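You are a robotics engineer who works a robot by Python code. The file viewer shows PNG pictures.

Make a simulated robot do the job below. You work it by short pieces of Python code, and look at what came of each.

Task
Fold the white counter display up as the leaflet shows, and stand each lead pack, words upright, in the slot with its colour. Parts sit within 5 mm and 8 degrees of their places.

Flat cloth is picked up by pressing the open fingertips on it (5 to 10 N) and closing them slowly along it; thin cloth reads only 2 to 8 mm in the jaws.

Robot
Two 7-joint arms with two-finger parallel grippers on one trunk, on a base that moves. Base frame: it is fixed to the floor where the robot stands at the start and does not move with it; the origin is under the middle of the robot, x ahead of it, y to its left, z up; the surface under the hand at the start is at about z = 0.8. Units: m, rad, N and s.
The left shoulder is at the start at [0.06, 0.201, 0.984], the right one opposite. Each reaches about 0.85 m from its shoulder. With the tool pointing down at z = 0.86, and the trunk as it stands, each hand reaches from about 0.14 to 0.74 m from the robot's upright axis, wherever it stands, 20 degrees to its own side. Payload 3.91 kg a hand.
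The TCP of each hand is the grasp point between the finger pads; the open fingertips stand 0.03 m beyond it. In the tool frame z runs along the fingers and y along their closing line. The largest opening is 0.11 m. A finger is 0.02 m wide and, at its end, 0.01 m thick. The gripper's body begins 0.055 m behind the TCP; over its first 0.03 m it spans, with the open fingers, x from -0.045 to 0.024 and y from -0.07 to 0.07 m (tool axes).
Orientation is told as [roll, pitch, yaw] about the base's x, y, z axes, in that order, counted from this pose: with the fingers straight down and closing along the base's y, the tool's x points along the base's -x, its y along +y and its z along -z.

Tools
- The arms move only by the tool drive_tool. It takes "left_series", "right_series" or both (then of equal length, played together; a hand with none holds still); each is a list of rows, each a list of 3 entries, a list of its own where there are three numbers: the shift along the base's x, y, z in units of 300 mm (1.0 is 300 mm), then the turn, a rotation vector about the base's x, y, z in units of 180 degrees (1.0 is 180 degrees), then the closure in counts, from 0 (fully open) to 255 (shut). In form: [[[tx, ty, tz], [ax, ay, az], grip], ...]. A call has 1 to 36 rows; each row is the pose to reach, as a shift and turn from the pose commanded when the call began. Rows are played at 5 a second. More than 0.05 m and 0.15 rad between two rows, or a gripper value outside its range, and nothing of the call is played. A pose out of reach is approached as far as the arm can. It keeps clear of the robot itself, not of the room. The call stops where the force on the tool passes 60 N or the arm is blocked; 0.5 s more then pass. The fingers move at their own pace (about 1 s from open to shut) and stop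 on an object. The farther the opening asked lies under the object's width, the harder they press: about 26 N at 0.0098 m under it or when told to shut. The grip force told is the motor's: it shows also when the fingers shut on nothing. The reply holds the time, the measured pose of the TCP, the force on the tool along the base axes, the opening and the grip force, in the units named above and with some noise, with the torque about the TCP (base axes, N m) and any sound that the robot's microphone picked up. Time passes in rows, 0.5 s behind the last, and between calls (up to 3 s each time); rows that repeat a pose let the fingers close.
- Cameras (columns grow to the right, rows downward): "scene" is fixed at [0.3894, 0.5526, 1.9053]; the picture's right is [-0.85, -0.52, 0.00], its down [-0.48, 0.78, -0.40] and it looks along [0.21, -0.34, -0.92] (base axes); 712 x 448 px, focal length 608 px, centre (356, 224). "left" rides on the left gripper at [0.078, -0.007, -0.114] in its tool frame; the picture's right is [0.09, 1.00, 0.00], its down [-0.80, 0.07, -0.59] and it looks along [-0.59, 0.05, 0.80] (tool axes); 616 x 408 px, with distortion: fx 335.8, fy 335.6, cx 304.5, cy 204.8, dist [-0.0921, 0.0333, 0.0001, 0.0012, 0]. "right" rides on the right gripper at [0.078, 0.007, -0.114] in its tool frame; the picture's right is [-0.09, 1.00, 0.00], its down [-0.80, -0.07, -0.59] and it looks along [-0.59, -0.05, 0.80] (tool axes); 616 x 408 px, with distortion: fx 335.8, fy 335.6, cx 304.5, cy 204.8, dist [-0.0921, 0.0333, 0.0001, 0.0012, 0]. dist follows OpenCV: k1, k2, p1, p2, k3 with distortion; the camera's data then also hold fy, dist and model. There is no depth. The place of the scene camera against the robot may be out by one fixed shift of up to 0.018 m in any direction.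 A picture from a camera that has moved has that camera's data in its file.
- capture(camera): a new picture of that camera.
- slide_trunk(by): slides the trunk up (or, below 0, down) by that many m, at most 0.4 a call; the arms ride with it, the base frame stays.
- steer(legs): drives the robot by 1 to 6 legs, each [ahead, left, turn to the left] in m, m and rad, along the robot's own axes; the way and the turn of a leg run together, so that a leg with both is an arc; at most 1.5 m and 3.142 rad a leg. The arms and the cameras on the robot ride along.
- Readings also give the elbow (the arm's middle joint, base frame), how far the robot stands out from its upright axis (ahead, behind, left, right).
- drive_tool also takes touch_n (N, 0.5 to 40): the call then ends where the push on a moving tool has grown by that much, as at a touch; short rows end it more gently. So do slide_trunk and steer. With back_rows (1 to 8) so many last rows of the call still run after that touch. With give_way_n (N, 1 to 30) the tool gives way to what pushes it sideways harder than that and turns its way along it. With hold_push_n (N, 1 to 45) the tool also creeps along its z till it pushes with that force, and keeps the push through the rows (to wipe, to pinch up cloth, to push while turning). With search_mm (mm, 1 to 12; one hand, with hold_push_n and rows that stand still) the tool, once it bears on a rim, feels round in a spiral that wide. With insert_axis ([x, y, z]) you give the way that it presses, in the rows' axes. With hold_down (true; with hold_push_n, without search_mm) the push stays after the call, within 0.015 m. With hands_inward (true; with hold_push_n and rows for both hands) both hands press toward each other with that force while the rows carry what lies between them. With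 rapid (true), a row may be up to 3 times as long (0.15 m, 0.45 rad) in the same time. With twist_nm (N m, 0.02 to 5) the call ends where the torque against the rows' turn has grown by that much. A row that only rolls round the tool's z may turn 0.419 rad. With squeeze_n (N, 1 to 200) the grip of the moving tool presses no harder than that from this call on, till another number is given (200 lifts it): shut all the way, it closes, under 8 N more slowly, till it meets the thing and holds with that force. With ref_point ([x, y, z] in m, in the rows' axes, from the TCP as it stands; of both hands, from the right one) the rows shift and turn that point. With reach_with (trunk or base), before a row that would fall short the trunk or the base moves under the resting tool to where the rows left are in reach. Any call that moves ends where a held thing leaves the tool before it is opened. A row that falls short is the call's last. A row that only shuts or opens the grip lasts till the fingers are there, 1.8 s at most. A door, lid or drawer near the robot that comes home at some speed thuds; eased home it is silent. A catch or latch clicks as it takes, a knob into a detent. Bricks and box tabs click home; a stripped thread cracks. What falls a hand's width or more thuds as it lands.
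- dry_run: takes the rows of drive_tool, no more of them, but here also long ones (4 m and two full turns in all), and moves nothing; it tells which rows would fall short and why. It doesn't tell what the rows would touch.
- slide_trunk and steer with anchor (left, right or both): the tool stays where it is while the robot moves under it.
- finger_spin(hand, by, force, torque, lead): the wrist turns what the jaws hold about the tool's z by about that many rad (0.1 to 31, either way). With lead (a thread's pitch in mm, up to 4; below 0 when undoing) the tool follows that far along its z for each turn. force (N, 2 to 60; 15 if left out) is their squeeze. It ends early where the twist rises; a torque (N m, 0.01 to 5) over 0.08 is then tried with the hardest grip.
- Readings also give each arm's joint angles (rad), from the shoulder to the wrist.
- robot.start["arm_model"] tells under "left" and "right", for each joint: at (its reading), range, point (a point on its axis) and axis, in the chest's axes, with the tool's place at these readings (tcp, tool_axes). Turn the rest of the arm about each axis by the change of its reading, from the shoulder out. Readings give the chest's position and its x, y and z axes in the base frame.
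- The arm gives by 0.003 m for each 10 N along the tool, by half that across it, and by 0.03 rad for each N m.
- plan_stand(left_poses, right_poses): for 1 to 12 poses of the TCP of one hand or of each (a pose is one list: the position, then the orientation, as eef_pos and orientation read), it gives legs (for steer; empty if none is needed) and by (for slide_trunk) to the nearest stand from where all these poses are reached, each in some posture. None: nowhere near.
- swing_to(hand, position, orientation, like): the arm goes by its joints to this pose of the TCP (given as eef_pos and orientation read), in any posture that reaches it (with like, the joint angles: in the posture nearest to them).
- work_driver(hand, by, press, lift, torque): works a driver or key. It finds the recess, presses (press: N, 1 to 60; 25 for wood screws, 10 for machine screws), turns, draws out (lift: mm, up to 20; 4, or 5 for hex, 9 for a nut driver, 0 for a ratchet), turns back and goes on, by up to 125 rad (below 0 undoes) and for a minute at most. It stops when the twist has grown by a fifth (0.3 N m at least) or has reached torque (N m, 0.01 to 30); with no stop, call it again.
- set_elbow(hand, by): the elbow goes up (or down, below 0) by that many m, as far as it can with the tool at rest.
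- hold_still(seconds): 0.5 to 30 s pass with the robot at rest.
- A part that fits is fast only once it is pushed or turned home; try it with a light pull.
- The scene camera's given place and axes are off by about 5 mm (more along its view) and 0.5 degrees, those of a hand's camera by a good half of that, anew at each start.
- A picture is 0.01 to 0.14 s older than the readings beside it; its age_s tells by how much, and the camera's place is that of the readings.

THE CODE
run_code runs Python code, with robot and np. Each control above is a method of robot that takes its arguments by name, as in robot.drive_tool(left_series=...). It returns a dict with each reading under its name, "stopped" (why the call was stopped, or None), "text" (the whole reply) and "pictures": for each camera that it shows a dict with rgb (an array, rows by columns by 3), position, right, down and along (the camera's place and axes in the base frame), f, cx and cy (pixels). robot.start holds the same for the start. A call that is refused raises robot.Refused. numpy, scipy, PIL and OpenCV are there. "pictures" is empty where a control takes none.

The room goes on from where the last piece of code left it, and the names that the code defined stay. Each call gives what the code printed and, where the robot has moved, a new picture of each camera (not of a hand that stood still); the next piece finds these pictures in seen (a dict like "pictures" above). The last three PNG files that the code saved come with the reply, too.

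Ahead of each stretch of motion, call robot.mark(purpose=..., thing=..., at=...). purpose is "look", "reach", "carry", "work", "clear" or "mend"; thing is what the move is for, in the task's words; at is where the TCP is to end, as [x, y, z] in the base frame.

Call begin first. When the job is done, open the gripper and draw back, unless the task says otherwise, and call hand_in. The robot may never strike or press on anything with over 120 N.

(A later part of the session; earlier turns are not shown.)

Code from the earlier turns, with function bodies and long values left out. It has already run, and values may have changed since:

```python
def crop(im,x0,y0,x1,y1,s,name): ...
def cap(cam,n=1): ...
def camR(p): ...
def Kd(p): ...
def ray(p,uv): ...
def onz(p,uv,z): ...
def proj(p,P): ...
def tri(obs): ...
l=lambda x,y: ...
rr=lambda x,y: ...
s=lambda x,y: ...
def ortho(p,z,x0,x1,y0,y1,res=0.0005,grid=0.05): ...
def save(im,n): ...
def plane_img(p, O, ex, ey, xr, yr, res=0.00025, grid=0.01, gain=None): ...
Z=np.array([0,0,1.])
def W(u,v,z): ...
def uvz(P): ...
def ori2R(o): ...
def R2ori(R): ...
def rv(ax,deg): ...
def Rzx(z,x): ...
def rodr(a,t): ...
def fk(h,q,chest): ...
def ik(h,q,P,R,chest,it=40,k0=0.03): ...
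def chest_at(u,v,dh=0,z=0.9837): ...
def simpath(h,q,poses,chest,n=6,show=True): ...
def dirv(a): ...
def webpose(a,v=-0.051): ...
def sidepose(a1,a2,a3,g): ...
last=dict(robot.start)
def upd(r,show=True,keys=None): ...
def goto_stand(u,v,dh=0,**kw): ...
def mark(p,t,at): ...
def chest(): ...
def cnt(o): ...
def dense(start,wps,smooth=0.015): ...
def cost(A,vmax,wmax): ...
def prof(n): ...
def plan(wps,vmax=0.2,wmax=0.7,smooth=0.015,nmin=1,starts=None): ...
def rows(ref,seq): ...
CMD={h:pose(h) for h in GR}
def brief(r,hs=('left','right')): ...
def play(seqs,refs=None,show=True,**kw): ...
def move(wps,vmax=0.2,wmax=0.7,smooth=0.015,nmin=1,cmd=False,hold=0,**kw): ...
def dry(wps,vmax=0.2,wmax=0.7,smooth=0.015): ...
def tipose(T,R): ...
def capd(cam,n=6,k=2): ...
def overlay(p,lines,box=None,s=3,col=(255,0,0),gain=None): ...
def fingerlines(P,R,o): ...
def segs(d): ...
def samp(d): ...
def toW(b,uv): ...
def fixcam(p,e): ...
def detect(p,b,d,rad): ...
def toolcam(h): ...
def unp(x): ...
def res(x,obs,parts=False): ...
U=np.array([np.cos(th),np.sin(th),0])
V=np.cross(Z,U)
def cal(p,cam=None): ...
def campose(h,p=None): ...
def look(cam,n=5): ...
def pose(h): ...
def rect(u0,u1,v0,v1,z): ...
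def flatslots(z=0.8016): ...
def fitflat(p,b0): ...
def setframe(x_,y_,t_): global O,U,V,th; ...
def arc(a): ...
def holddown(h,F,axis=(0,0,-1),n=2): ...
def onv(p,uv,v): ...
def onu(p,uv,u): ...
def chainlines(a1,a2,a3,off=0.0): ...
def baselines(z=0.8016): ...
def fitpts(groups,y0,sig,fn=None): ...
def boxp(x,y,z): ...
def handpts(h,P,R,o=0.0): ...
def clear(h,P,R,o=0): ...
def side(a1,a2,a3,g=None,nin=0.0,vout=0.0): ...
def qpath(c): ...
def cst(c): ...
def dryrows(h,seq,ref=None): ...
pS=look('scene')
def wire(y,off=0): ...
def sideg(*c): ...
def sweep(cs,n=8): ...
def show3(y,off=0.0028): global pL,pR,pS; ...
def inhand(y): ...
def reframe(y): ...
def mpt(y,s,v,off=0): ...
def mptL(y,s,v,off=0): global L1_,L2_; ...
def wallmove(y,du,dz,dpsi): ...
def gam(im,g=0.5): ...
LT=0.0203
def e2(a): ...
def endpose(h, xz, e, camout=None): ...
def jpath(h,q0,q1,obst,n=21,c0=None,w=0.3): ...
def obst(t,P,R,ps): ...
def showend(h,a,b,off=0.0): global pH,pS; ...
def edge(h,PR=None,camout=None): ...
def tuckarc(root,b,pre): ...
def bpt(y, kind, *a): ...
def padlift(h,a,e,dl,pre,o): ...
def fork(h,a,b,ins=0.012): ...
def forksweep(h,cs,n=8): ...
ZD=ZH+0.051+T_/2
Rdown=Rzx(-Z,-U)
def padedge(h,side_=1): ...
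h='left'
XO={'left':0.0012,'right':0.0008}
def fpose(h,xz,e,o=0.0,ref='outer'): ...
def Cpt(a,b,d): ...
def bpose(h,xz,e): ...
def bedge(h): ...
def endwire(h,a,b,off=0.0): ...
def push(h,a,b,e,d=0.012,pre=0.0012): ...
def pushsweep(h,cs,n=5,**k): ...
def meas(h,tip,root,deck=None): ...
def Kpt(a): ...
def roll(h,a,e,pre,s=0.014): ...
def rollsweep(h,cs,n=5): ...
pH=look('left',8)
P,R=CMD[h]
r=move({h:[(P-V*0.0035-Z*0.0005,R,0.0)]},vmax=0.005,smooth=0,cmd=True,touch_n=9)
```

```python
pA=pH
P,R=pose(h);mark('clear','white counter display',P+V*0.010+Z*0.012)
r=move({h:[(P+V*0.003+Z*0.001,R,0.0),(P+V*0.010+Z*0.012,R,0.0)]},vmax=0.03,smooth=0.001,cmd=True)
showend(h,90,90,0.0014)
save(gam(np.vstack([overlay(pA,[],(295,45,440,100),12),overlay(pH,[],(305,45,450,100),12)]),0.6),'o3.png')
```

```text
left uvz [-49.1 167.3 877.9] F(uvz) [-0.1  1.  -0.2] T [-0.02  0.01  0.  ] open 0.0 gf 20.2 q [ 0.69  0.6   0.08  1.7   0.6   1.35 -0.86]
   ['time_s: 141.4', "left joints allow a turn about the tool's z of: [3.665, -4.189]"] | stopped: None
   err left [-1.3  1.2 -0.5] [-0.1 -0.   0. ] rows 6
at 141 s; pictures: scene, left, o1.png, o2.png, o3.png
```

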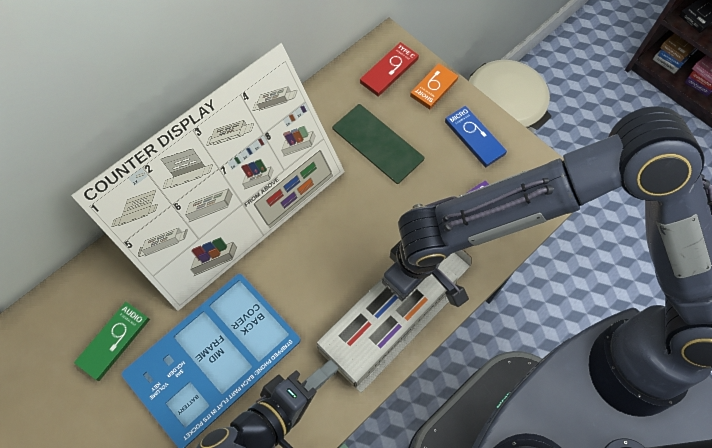

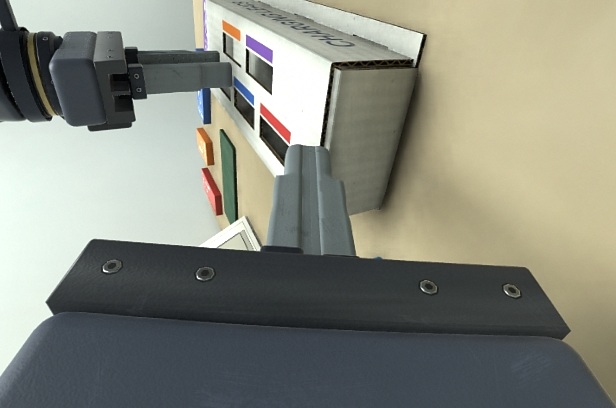

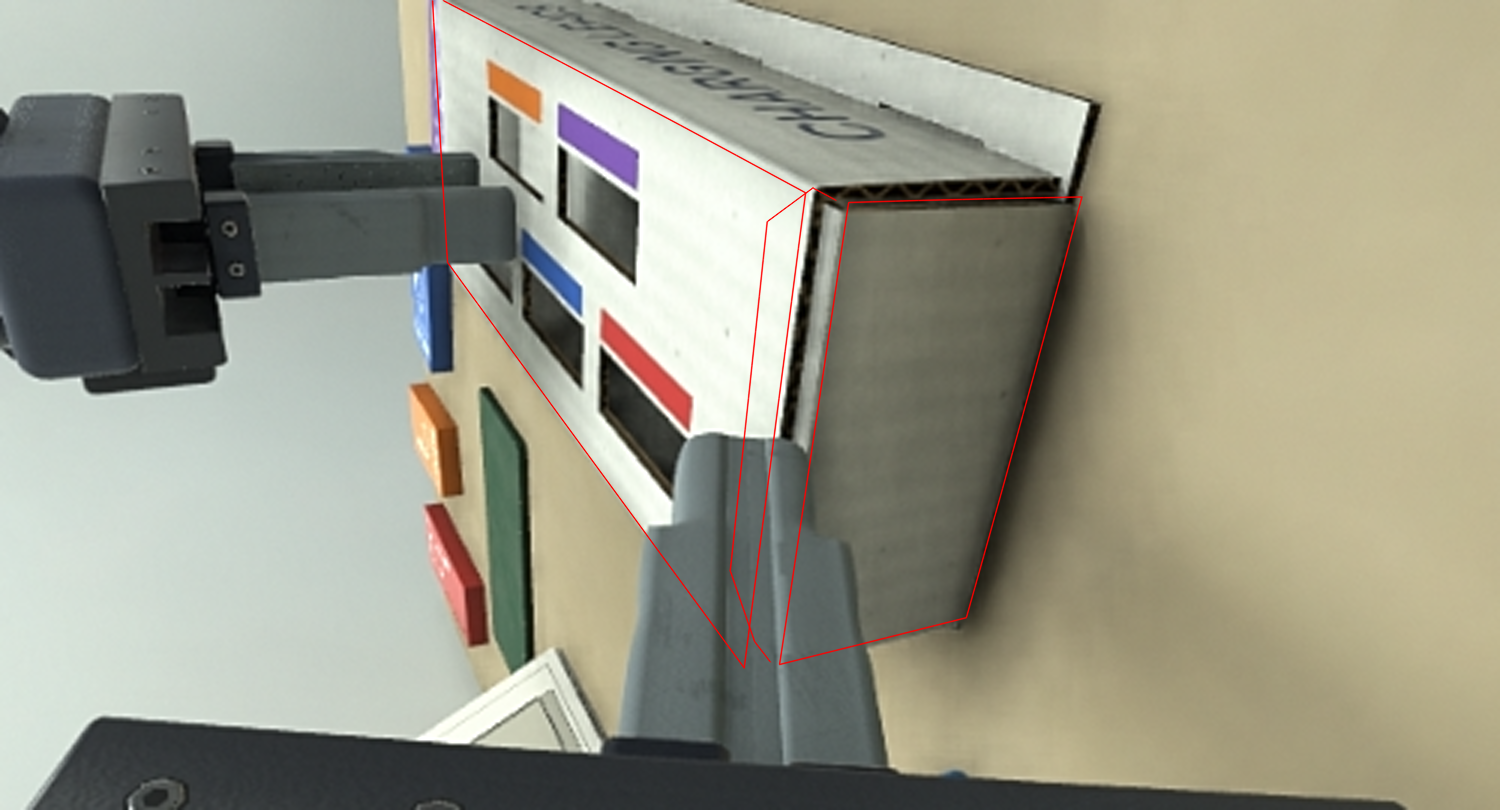

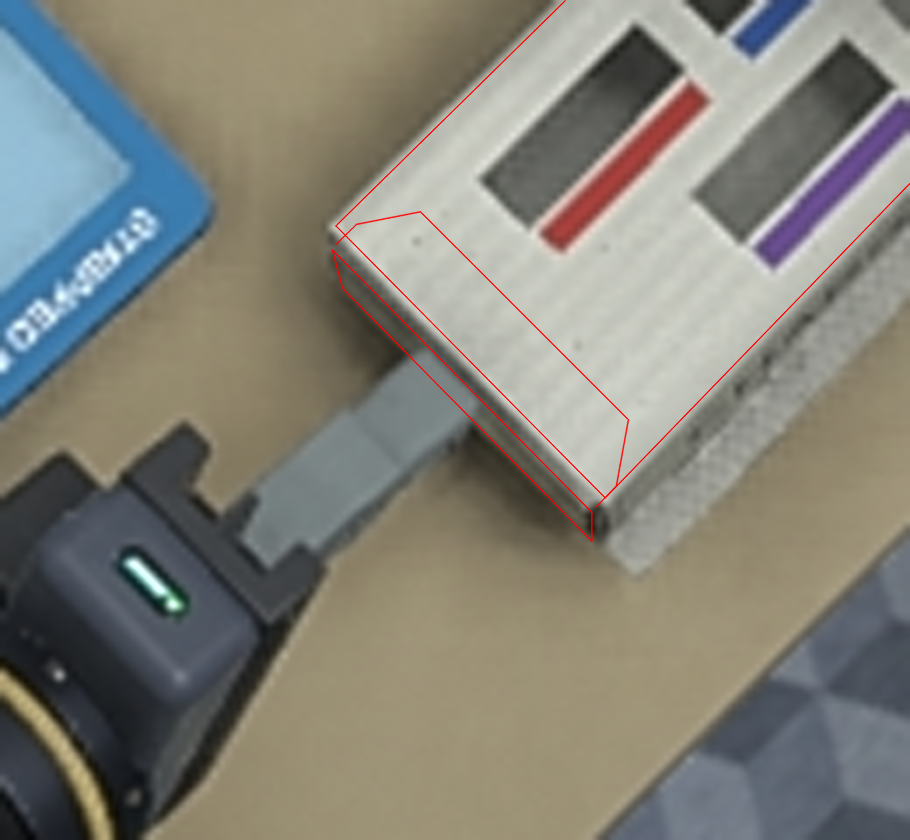

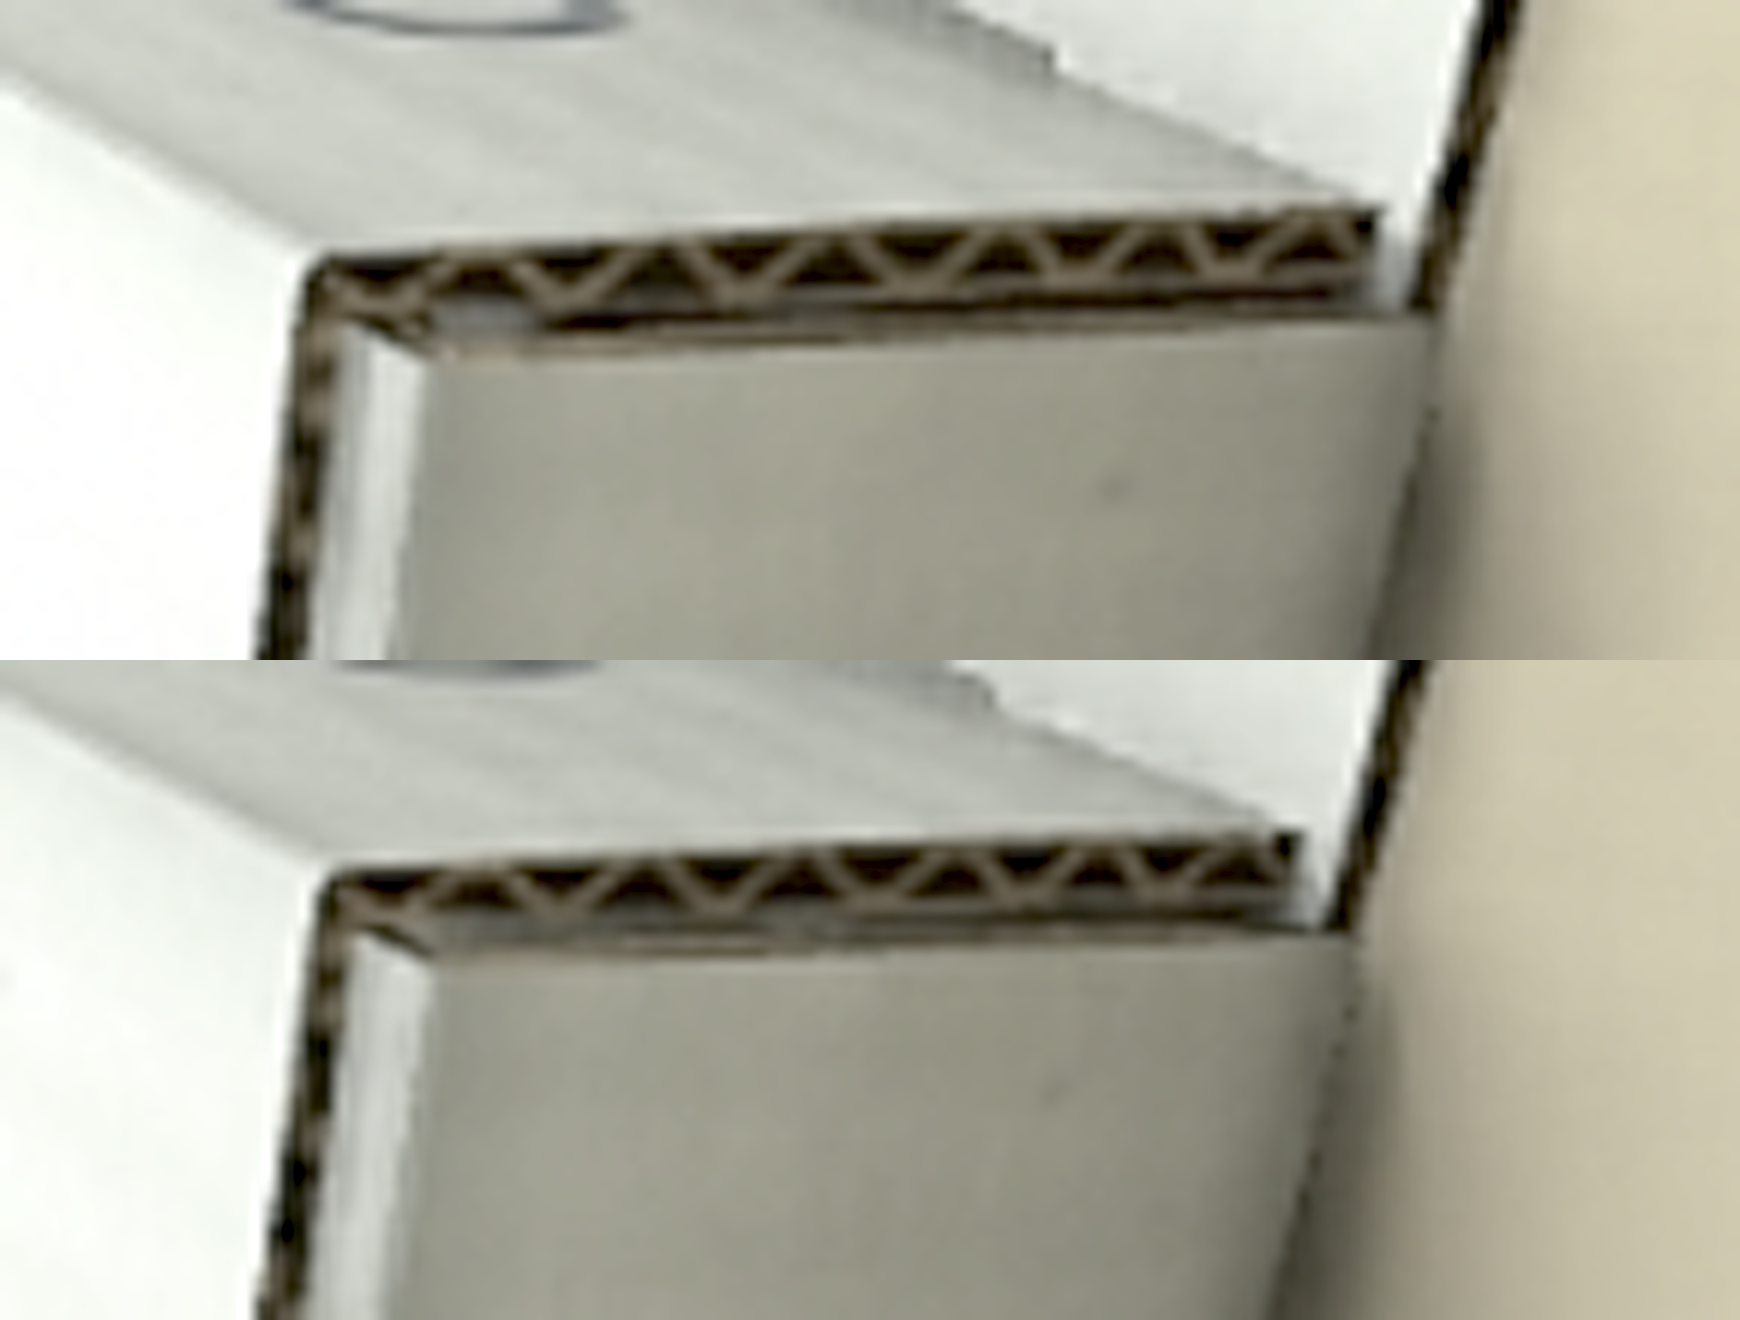

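```python
P,R=pose('right');Pd=W(-0.047,0.075,ZD+0.03)
st=Cpt(9,55,LT)-0.0083*e2(110)+[0.005,0]
mark('reach','white counter display',bpose('right',st,110)[0])
PL,RL_=pose('left')
r=move({'right':[(P+Z*0.034,R,0.034),(P+Z*0.04-V*0.04,R,0.02),(P+Z*0.036-V*0.125,rv(U,-10)@R,0.0)],'left':[(W(-0.047,0.135,ZD+0.045),fpose('left',(0,0),60)[1],0.015),(Pd+Z*0.016+V*0.01,Rdown,0.034),(Pd+Z*0.002,Rdown,0.034)]},vmax=0.12,smooth=0.004)
mark('work','white counter display',Pd)
r=holddown('left',35,n=4)
h='right'
mark('reach','white counter display',bpose('right',st,110)[0])
r=move({h:[bpose(h,(.064,.040),108),bpose(h,st+[0,0.008],110)]},vmax=0.08,smooth=0.003)
showend(h,9,55,0.0)
```

```text
right uvz [ -44.3 -184.6  902.4] F(uvz) [-0.5  0.9 -0.5] T [ 0.02  0.03 -0.02] open 0.0 gf 18.0 q [-0.36  0.62  0.17  1.74 -0.62  1.14  0.83]
left uvz [-45.9  75.1 885.5] F(uvz) [1.5 0.3 0.3] T [ 0.02 -0.01 -0.02] open 0.0328 gf 0.0 q [-0.23  0.41 -0.11  1.92 -0.39  0.9   0.43]
   ['time_s: 144.7', "left joints allow a turn about the tool's z of: [4.014, -3.84]", "right joints allow a turn about the tool's z of: [3.491, -4.189]"] | stopped: None
   err right [ -2.7  -1.4 -16.1] [-0.1  0.2 -0.2] rows 11
   err left [ 1.1  0.1 -0.1] [ 0.1  0.1 -0.2] rows 11
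left uvz [-46.2  74.5 882.5] F(uvz) [-4.2  3.1 35.5] T [ 0.11  0.19 -0.06] open 0.0328 gf 0.0 q [-0.23  0.42 -0.11  1.92 -0.4   0.88  0.44]
right uvz [ -44.8 -184.9  901.7] F(uvz) [-0.6  0.2  0.2] T [-0.    0.01  0.02] open 0.0 gf 18.2 q [-0.36  0.62  0.17  1.74 -0.62  1.14  0.83]
   ['time_s: 145.7', "left joints allow a turn about the tool's z of: [4.014, -3.84]"] | stopped: None
right uvz [ -44.8 -196.6  858.5] F(uvz) [-0.8  0.6 -0.9] T [ 0.01 -0.02 -0.01] open 0.0 gf 18.1 q [-0.41  0.76  0.12  1.74 -0.75  1.16  0.95]
   ['time_s: 147.1', "right joints allow a turn about the tool's z of: [3.316, -4.189]"] | stopped: None
   err right [ 1.7 -0.2  0.5] [ 0.1  0.2 -0.1] rows 5
at 147 s; pictures: scene, right, left, o1.png, o2.png
```

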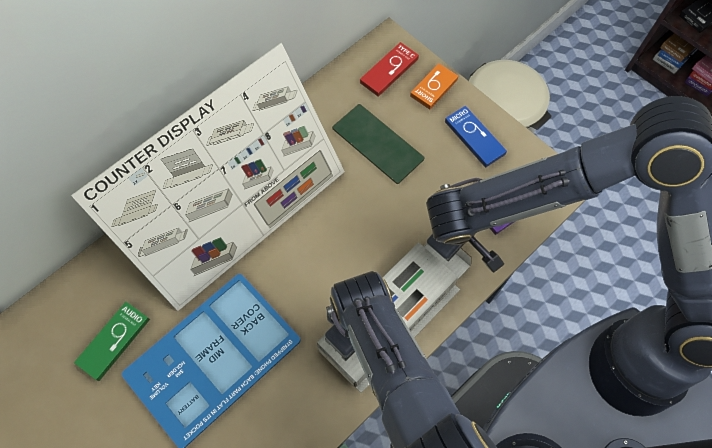

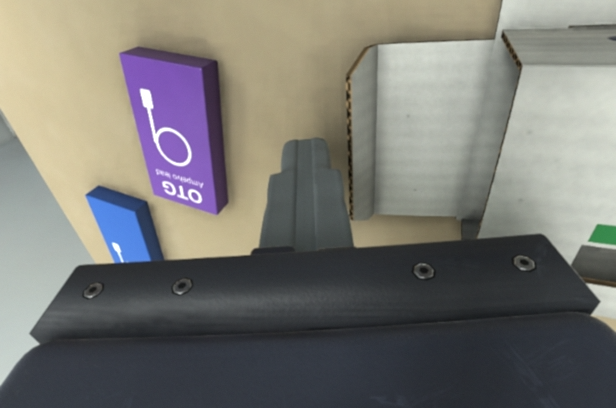

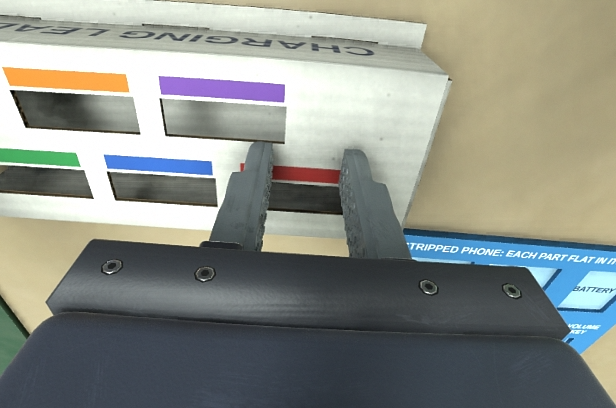

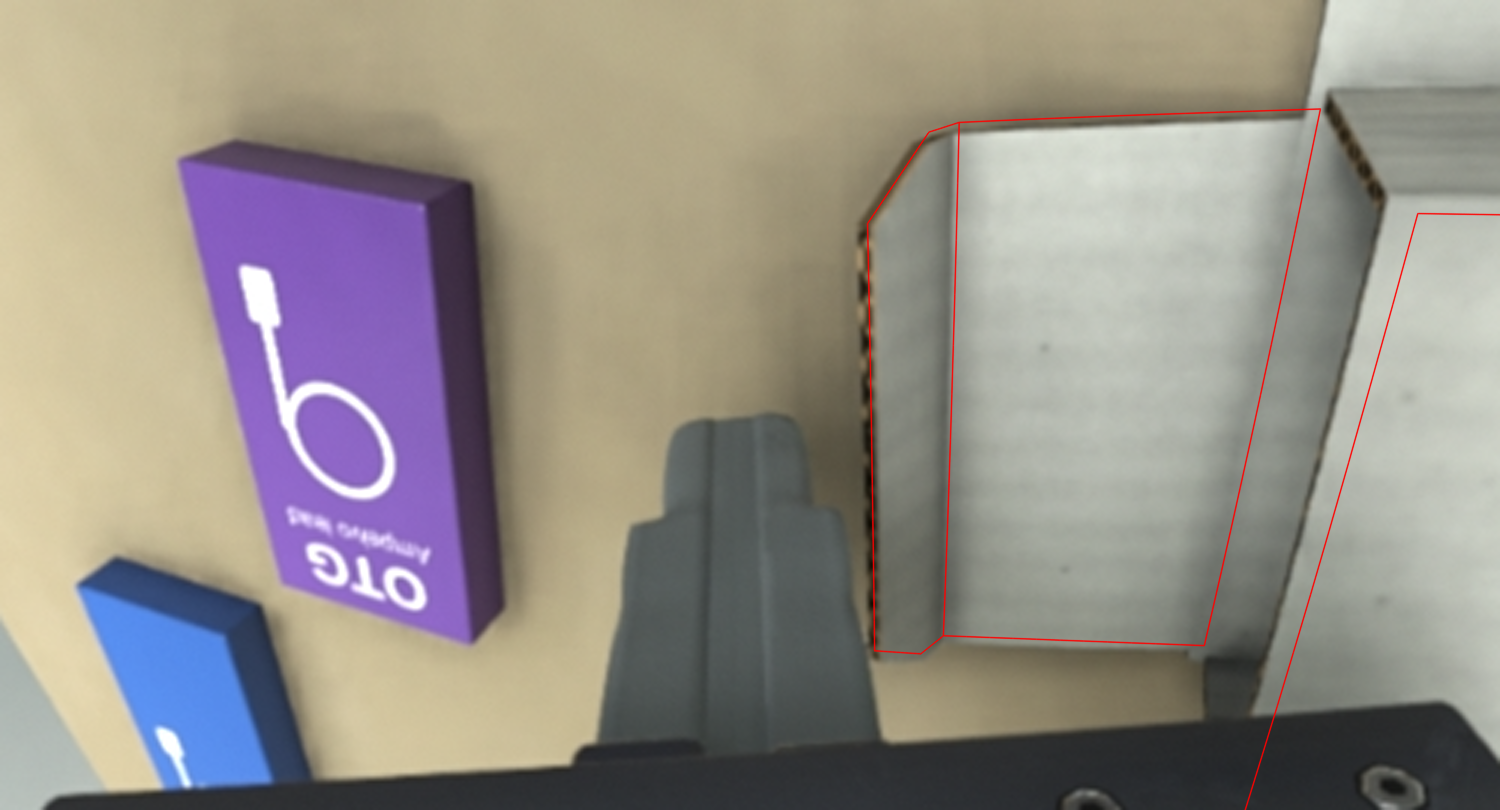

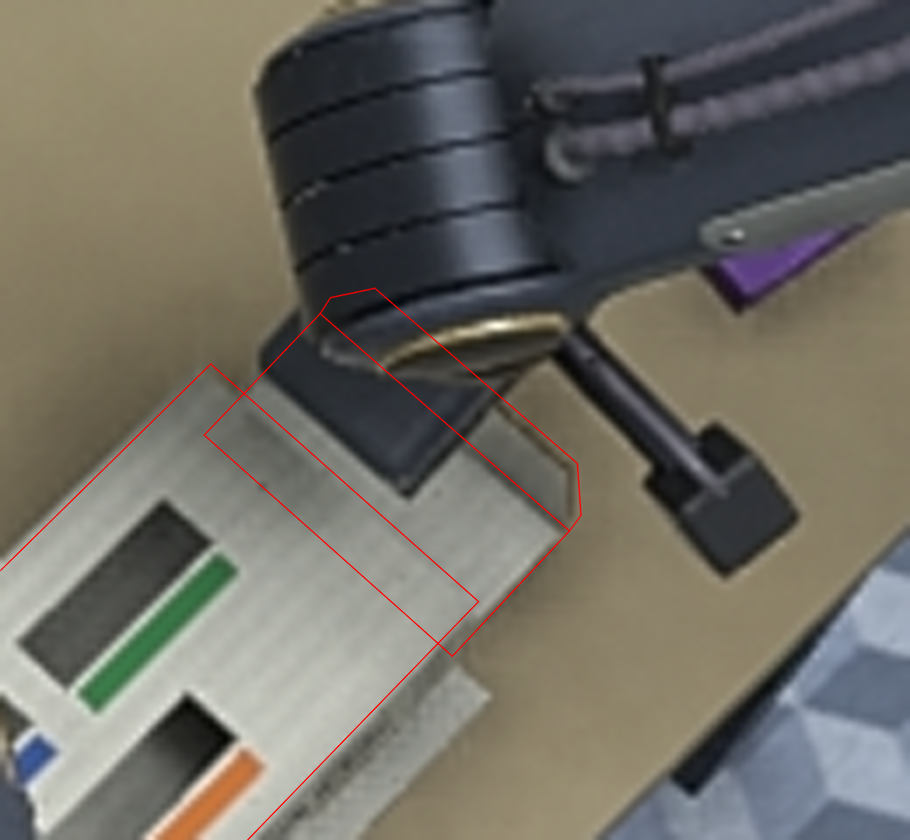

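```python
PV={'a':pH}
XO['right']=0.0014
mark('work','white counter display',bpose(h,(-.006,.06),26)[0])
wp=[bpose(h,st-[.001,0],110),bpose(h,Cpt(9,57,LT)-0.0083*e2(110),110),bpose(h,Cpt(8,80,LT)-0.0083*e2(110),110),push(h,8,102,110)]+pushsweep(h,[(8,102,110),(25,110,106)])+pushsweep(h,[(25,110,106),(35,112,103)],pre=0.0018)+pushsweep(h,[(35,112,103),(46,113,102),(54,113,102)],pre=0.0024)
r=move({h:wp},vmax=0.025,wmax=0.3,smooth=0.0007);print(bedge(h),Cpt(54,113,.012))
showend(h,54,110,0.0014)
```

```text
right uvz [ -46.7 -152.5  874.9] F(uvz) [-0.1 -3.8  4.7] T [-0.12  0.01 -0.04] open 0.0 gf 18.4 q [-0.42  0.74  0.18  1.7  -0.66  1.15  0.95]
   ['time_s: 150.5', "right joints allow a turn about the tool's z of: [3.316, -4.189]"] | stopped: None
   err right [-0.2 -0.6  2.2] [-0.7 -0.1 -0.1] rows 15
[0.016  0.0422] [0.0162 0.0421]
at 151 s; pictures: scene, right, o1.png, o2.png
```

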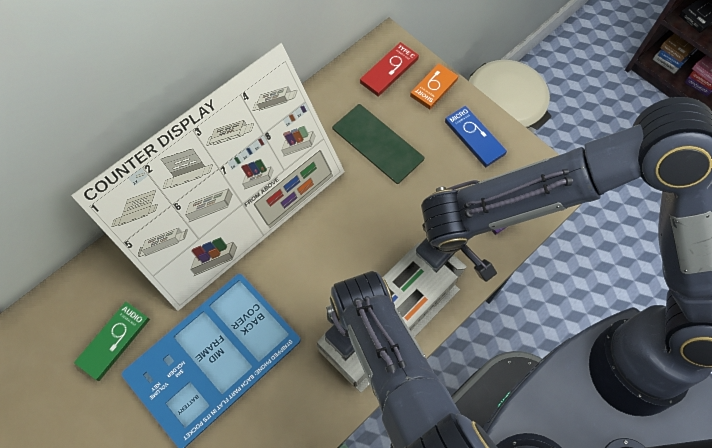

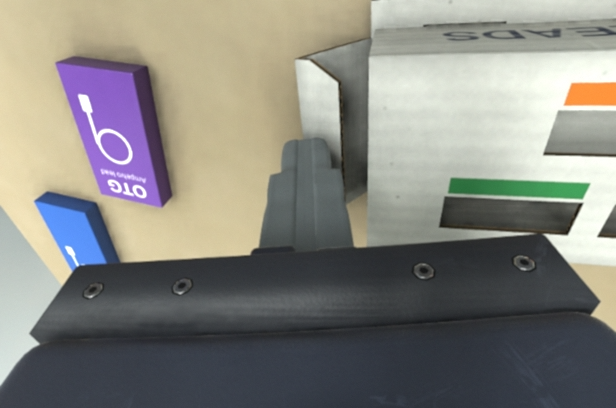

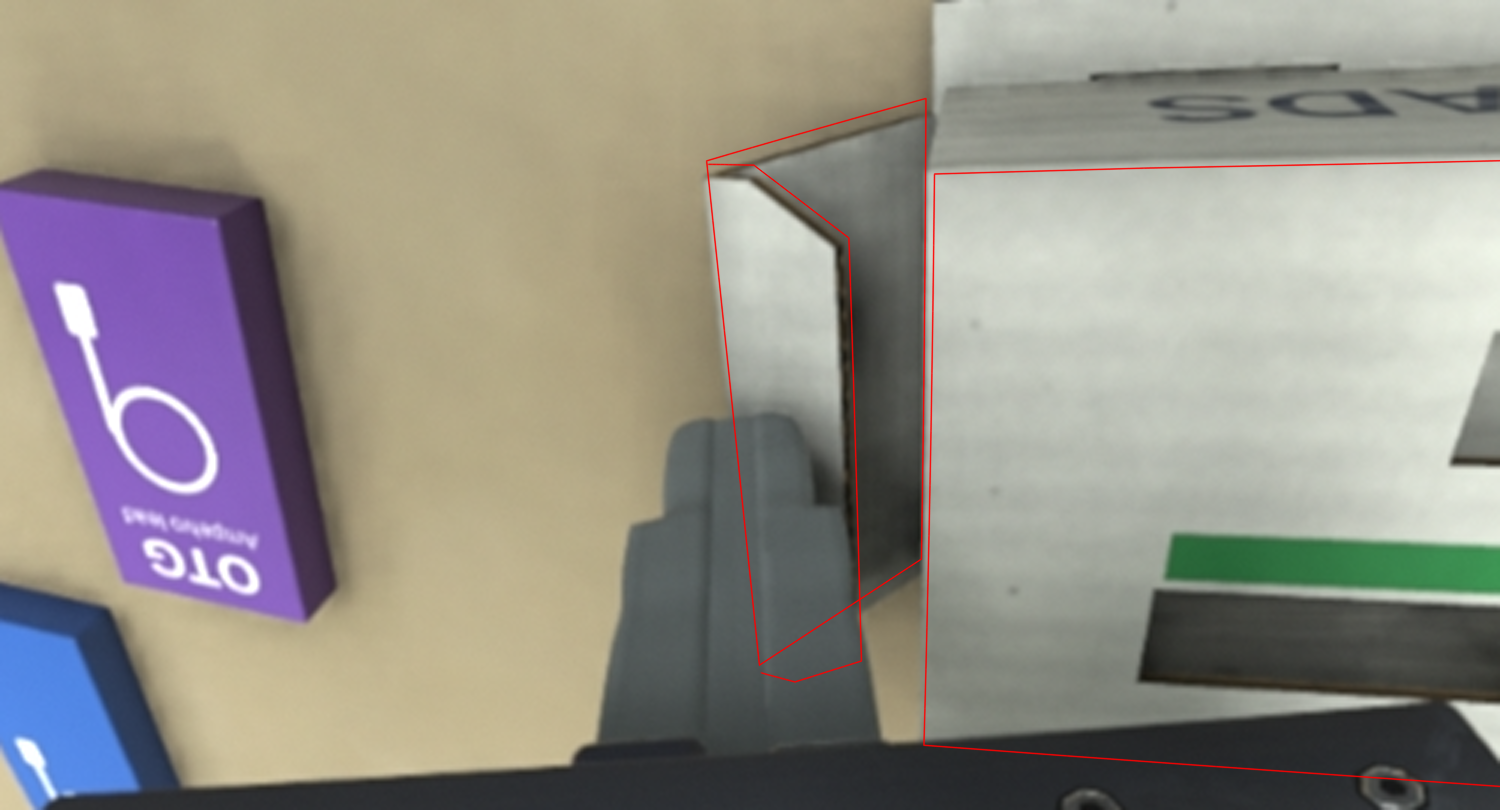

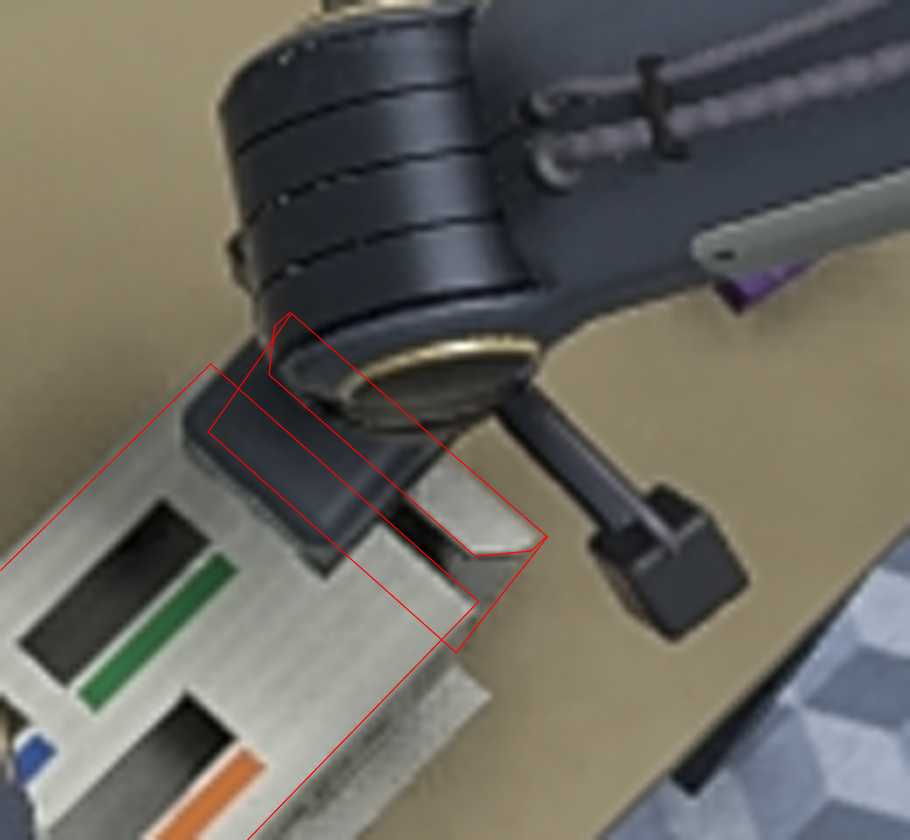

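```python
PV['b']=pH
wp=pushsweep(h,[(54,113,102),(66,112,101),(73,107,99)],pre=0.003)
r=move({h:wp},vmax=0.015,wmax=0.3,smooth=0.0005,cmd=True);print(bedge(h));brief(r,['left'])
showend(h,71,105,0.0014)
```

```text
right uvz [ -46.8 -139.3  878.1] F(uvz) [ 0.9 -2.4  4.8] T [-0.05 -0.03  0.01] open 0.0 gf 18.0 q [-0.42  0.74  0.2   1.69 -0.64  1.12  0.94]
   ['time_s: 152.3', "right joints allow a turn about the tool's z of: [3.316, -4.363]"] | stopped: None
   err right [-0.3  0.4  2.3] [-0.5 -0.3 -0. ] rows 7
[0.001  0.0456]
left uvz [-45.7  74.4 882.5] F(uvz) [-3.3  2.9 33.1] T [ 0.1   0.18 -0.01] open 0.0328 gf 0.0 q [-0.23  0.42 -0.11  1.92 -0.4   0.88  0.44]
   ['time_s: 152.3', "right joints allow a turn about the tool's z of: [3.316, -4.363]"] | stopped: None
at 152 s; pictures: scene, right, o1.png, o2.png
```

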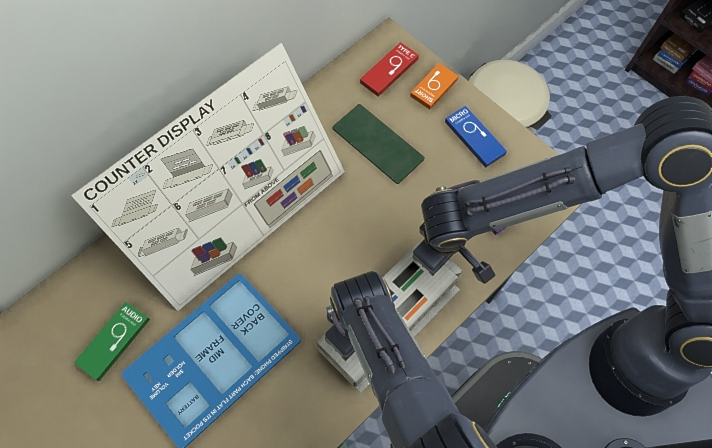

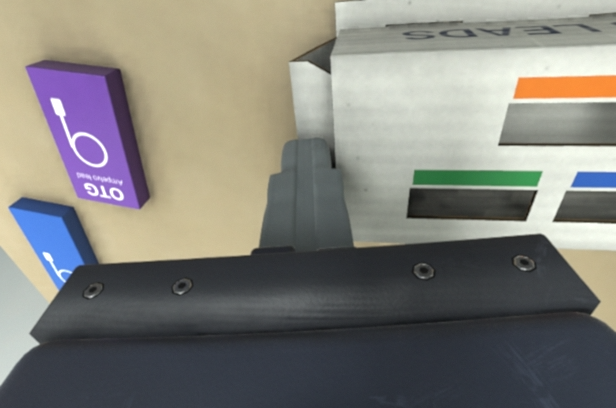

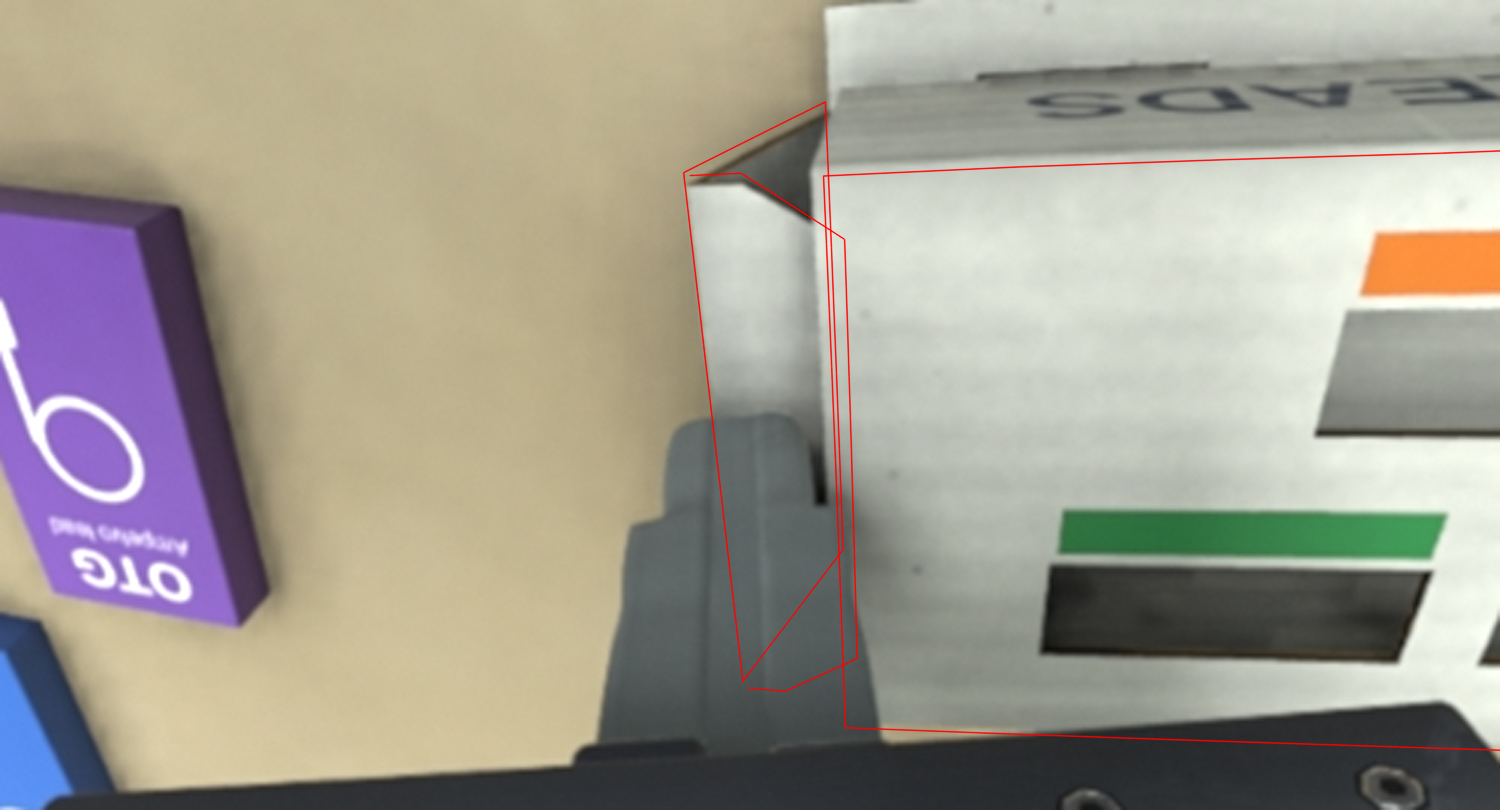

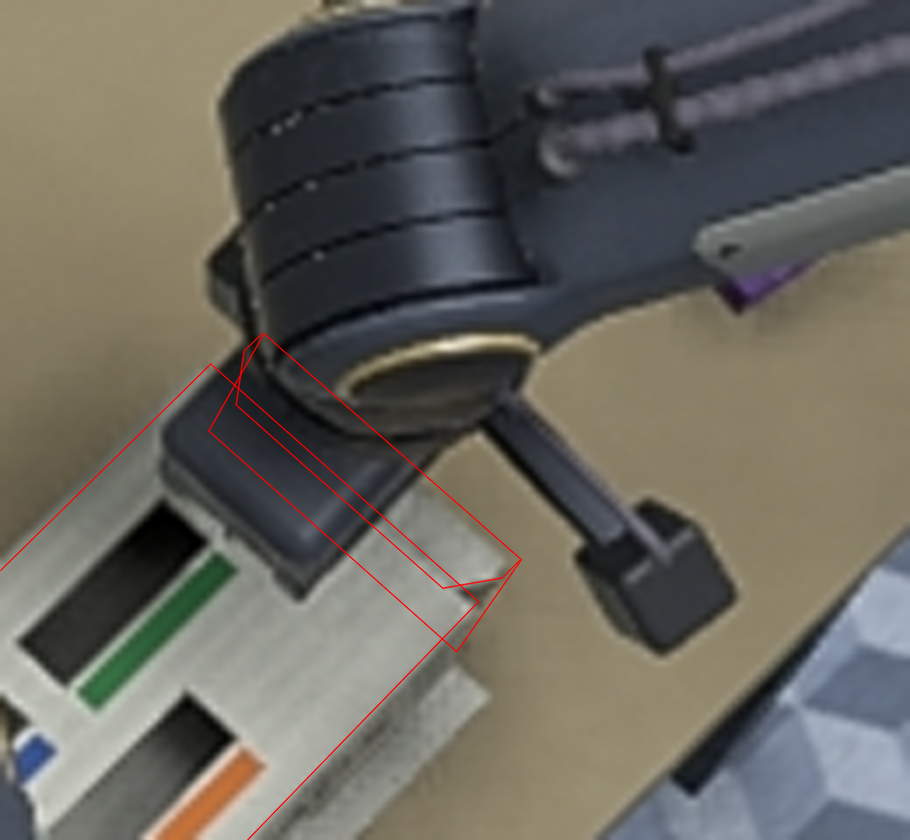

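```python
import inspect
print(h)
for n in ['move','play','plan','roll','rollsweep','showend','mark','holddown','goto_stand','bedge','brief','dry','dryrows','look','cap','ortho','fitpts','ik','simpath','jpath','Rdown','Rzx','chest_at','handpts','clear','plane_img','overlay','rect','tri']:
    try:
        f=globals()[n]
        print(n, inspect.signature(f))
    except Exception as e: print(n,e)
wp=[roll(h,72,90,.0018)]+rollsweep(h,[(72,90,.0018),(74,75,.0018),(77,60,.0018),(83,44,.0016),(88,28,.0012),(90,26,.001)])
print(len(wp))
print(uvz(CMD[h][0]), uvz(pose(h)[0]))
for w in wp[::4]: print(np.round(uvz(w[0]),4), w[2])
print(last['text'][:1500])
```

```text
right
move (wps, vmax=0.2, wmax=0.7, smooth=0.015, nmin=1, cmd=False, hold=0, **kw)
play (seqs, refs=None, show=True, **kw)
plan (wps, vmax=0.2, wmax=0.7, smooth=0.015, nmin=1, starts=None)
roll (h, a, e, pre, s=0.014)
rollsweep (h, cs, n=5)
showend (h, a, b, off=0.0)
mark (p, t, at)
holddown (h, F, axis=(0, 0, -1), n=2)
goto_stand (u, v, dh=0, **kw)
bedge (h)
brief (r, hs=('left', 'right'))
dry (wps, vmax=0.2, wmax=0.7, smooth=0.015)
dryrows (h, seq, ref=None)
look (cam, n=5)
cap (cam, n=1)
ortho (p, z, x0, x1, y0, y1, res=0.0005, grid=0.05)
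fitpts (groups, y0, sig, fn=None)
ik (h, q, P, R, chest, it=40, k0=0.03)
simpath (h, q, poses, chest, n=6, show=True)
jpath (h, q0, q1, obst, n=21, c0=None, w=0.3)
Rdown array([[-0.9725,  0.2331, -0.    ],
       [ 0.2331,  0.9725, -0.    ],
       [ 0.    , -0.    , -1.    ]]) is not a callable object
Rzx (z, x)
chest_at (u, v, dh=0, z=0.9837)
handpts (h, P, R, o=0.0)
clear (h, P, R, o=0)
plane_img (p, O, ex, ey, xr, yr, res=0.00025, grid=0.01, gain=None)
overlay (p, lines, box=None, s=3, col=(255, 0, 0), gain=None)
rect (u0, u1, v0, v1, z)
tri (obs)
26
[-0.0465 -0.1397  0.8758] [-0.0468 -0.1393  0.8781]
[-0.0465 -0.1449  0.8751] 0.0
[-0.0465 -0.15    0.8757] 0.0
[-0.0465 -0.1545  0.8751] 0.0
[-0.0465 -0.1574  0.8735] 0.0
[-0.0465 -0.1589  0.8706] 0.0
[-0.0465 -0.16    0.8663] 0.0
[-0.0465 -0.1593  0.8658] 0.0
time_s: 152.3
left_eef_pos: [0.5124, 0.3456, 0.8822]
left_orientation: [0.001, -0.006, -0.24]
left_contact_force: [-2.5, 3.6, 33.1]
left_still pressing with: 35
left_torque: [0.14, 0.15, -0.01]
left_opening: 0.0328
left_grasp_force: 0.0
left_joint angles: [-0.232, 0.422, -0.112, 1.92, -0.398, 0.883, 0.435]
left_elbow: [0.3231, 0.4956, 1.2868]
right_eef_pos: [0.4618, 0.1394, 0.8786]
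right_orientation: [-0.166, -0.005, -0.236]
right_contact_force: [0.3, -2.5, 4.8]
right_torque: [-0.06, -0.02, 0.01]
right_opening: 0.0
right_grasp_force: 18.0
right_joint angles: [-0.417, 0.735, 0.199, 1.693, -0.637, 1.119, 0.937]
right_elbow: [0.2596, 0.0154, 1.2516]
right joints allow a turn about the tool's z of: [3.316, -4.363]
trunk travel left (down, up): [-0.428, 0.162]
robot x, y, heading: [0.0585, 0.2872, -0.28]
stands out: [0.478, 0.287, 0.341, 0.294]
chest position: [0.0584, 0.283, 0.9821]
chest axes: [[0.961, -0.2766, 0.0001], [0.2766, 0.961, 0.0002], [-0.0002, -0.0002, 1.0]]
at 152 s; pictures: none, as the robot has not moved
```

```python
mark('work','white counter display',wp[-1][0])
r=move({h:wp},vmax=0.03,wmax=0.4,smooth=0.0005,cmd=True)
print(bedge(h))
showend(h,86,30,0.0014)
```

```text
right uvz [ -45.6 -162.6  868.2] F(uvz) [-0.5 -5.7  6.6] T [ 0.03  0.02 -0.01] open 0.0 gf 18.6 q [ 0.77  0.97  0.92  1.9   0.06  0.64 -0.17]
   ['time_s: 156.3', "right joints allow a turn about the tool's z of: [4.014, -3.84]"] | stopped: None
   err right [ 0.9 -3.6  2.5] [-0.2 -0.3 -0.2] rows 18
[-0.0021  0.0627]
at 156 s; pictures: scene, right, o1.png, o2.png
```

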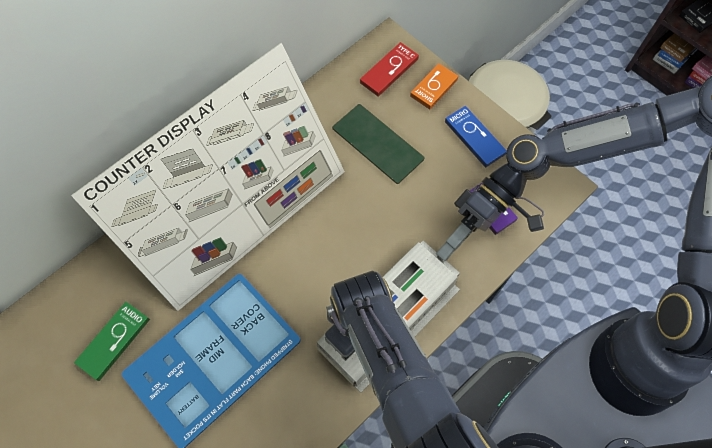

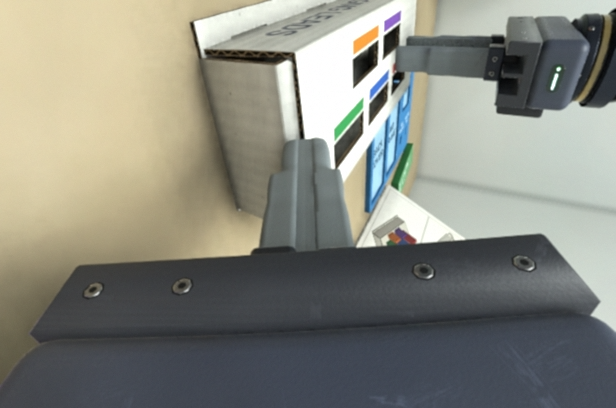

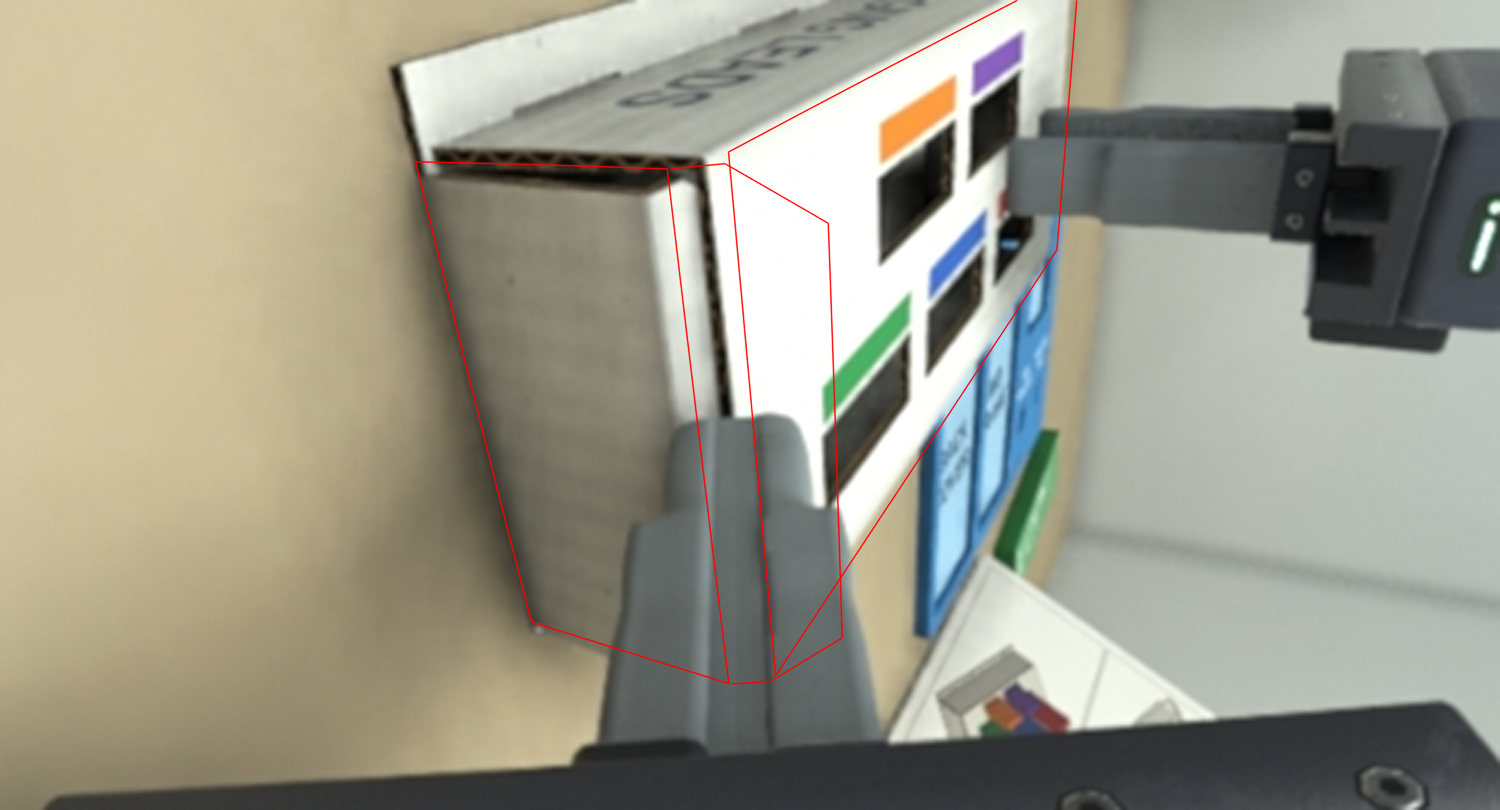

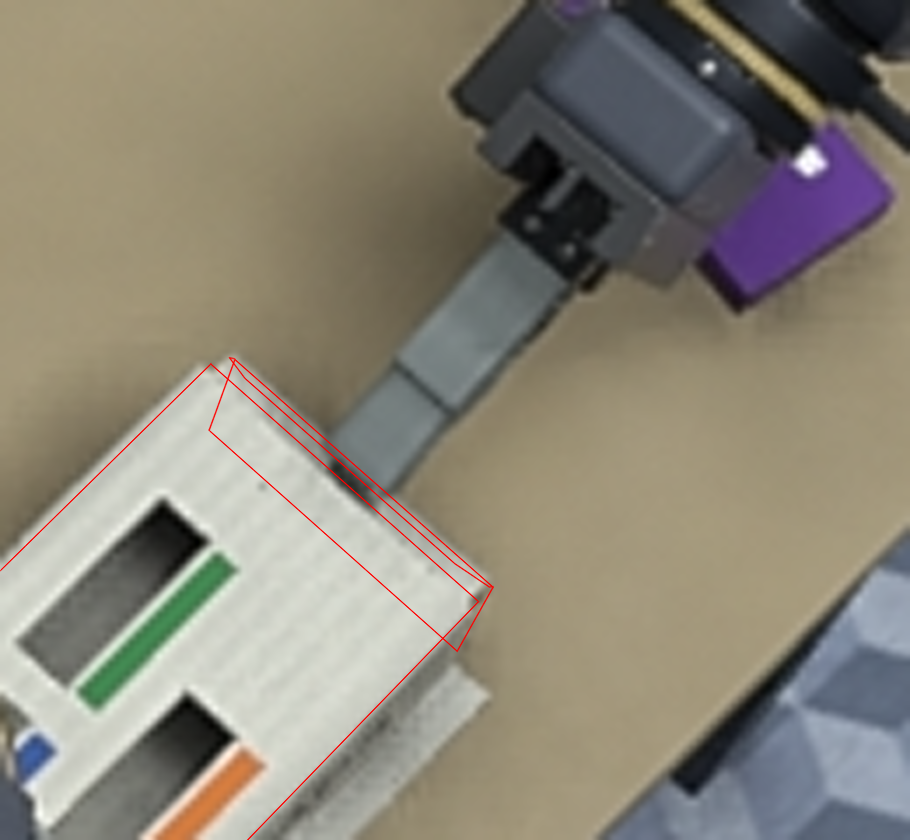

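```python
P,R=CMD[h][0],CMD[h][1]
V_=W(0,1,0)-W(0,0,0); U_=W(1,0,0)-W(0,0,0)
P1=P+V_*0.005+np.array([0,0,-0.002])
P2=P1+V_*0.0025+np.array([0,0,-0.001])
mark('work','white counter display',P2)
r=move({h:[(P1,R,0.0),(P2,R,0.0)]},vmax=0.005,wmax=0.3,smooth=0.0005,cmd=True,touch_n=9)
print(bedge(h))
showend(h,90,90,0.0014)
```

```text
right uvz [ -46.1 -158.7  869.1] F(uvz) [-0.6 -0.6  4.3] T [0.07 0.02 0.02] open 0.0 gf 18.4 q [ 0.77  0.98  0.93  1.9   0.06  0.64 -0.17]
   ['time_s: 158.8', "right joints allow a turn about the tool's z of: [4.014, -3.84]", "stopped in row 10 (right hand): the force on the tool changed by as much as was asked; the commanded pose now lies on the row's line, as far along as the tool got"] | stopped: stopped in row 10 (right hand): the force on the tool changed by as much as was asked; the commanded pose now lies on the row's line, as far along as the tool got
   err right [ 0.4 -7.1  6.4] [ 0.4 -0.3 -0.2] rows 11
[-0.0061  0.064 ]
at 159 s; pictures: scene, right, o1.png, o2.png
```

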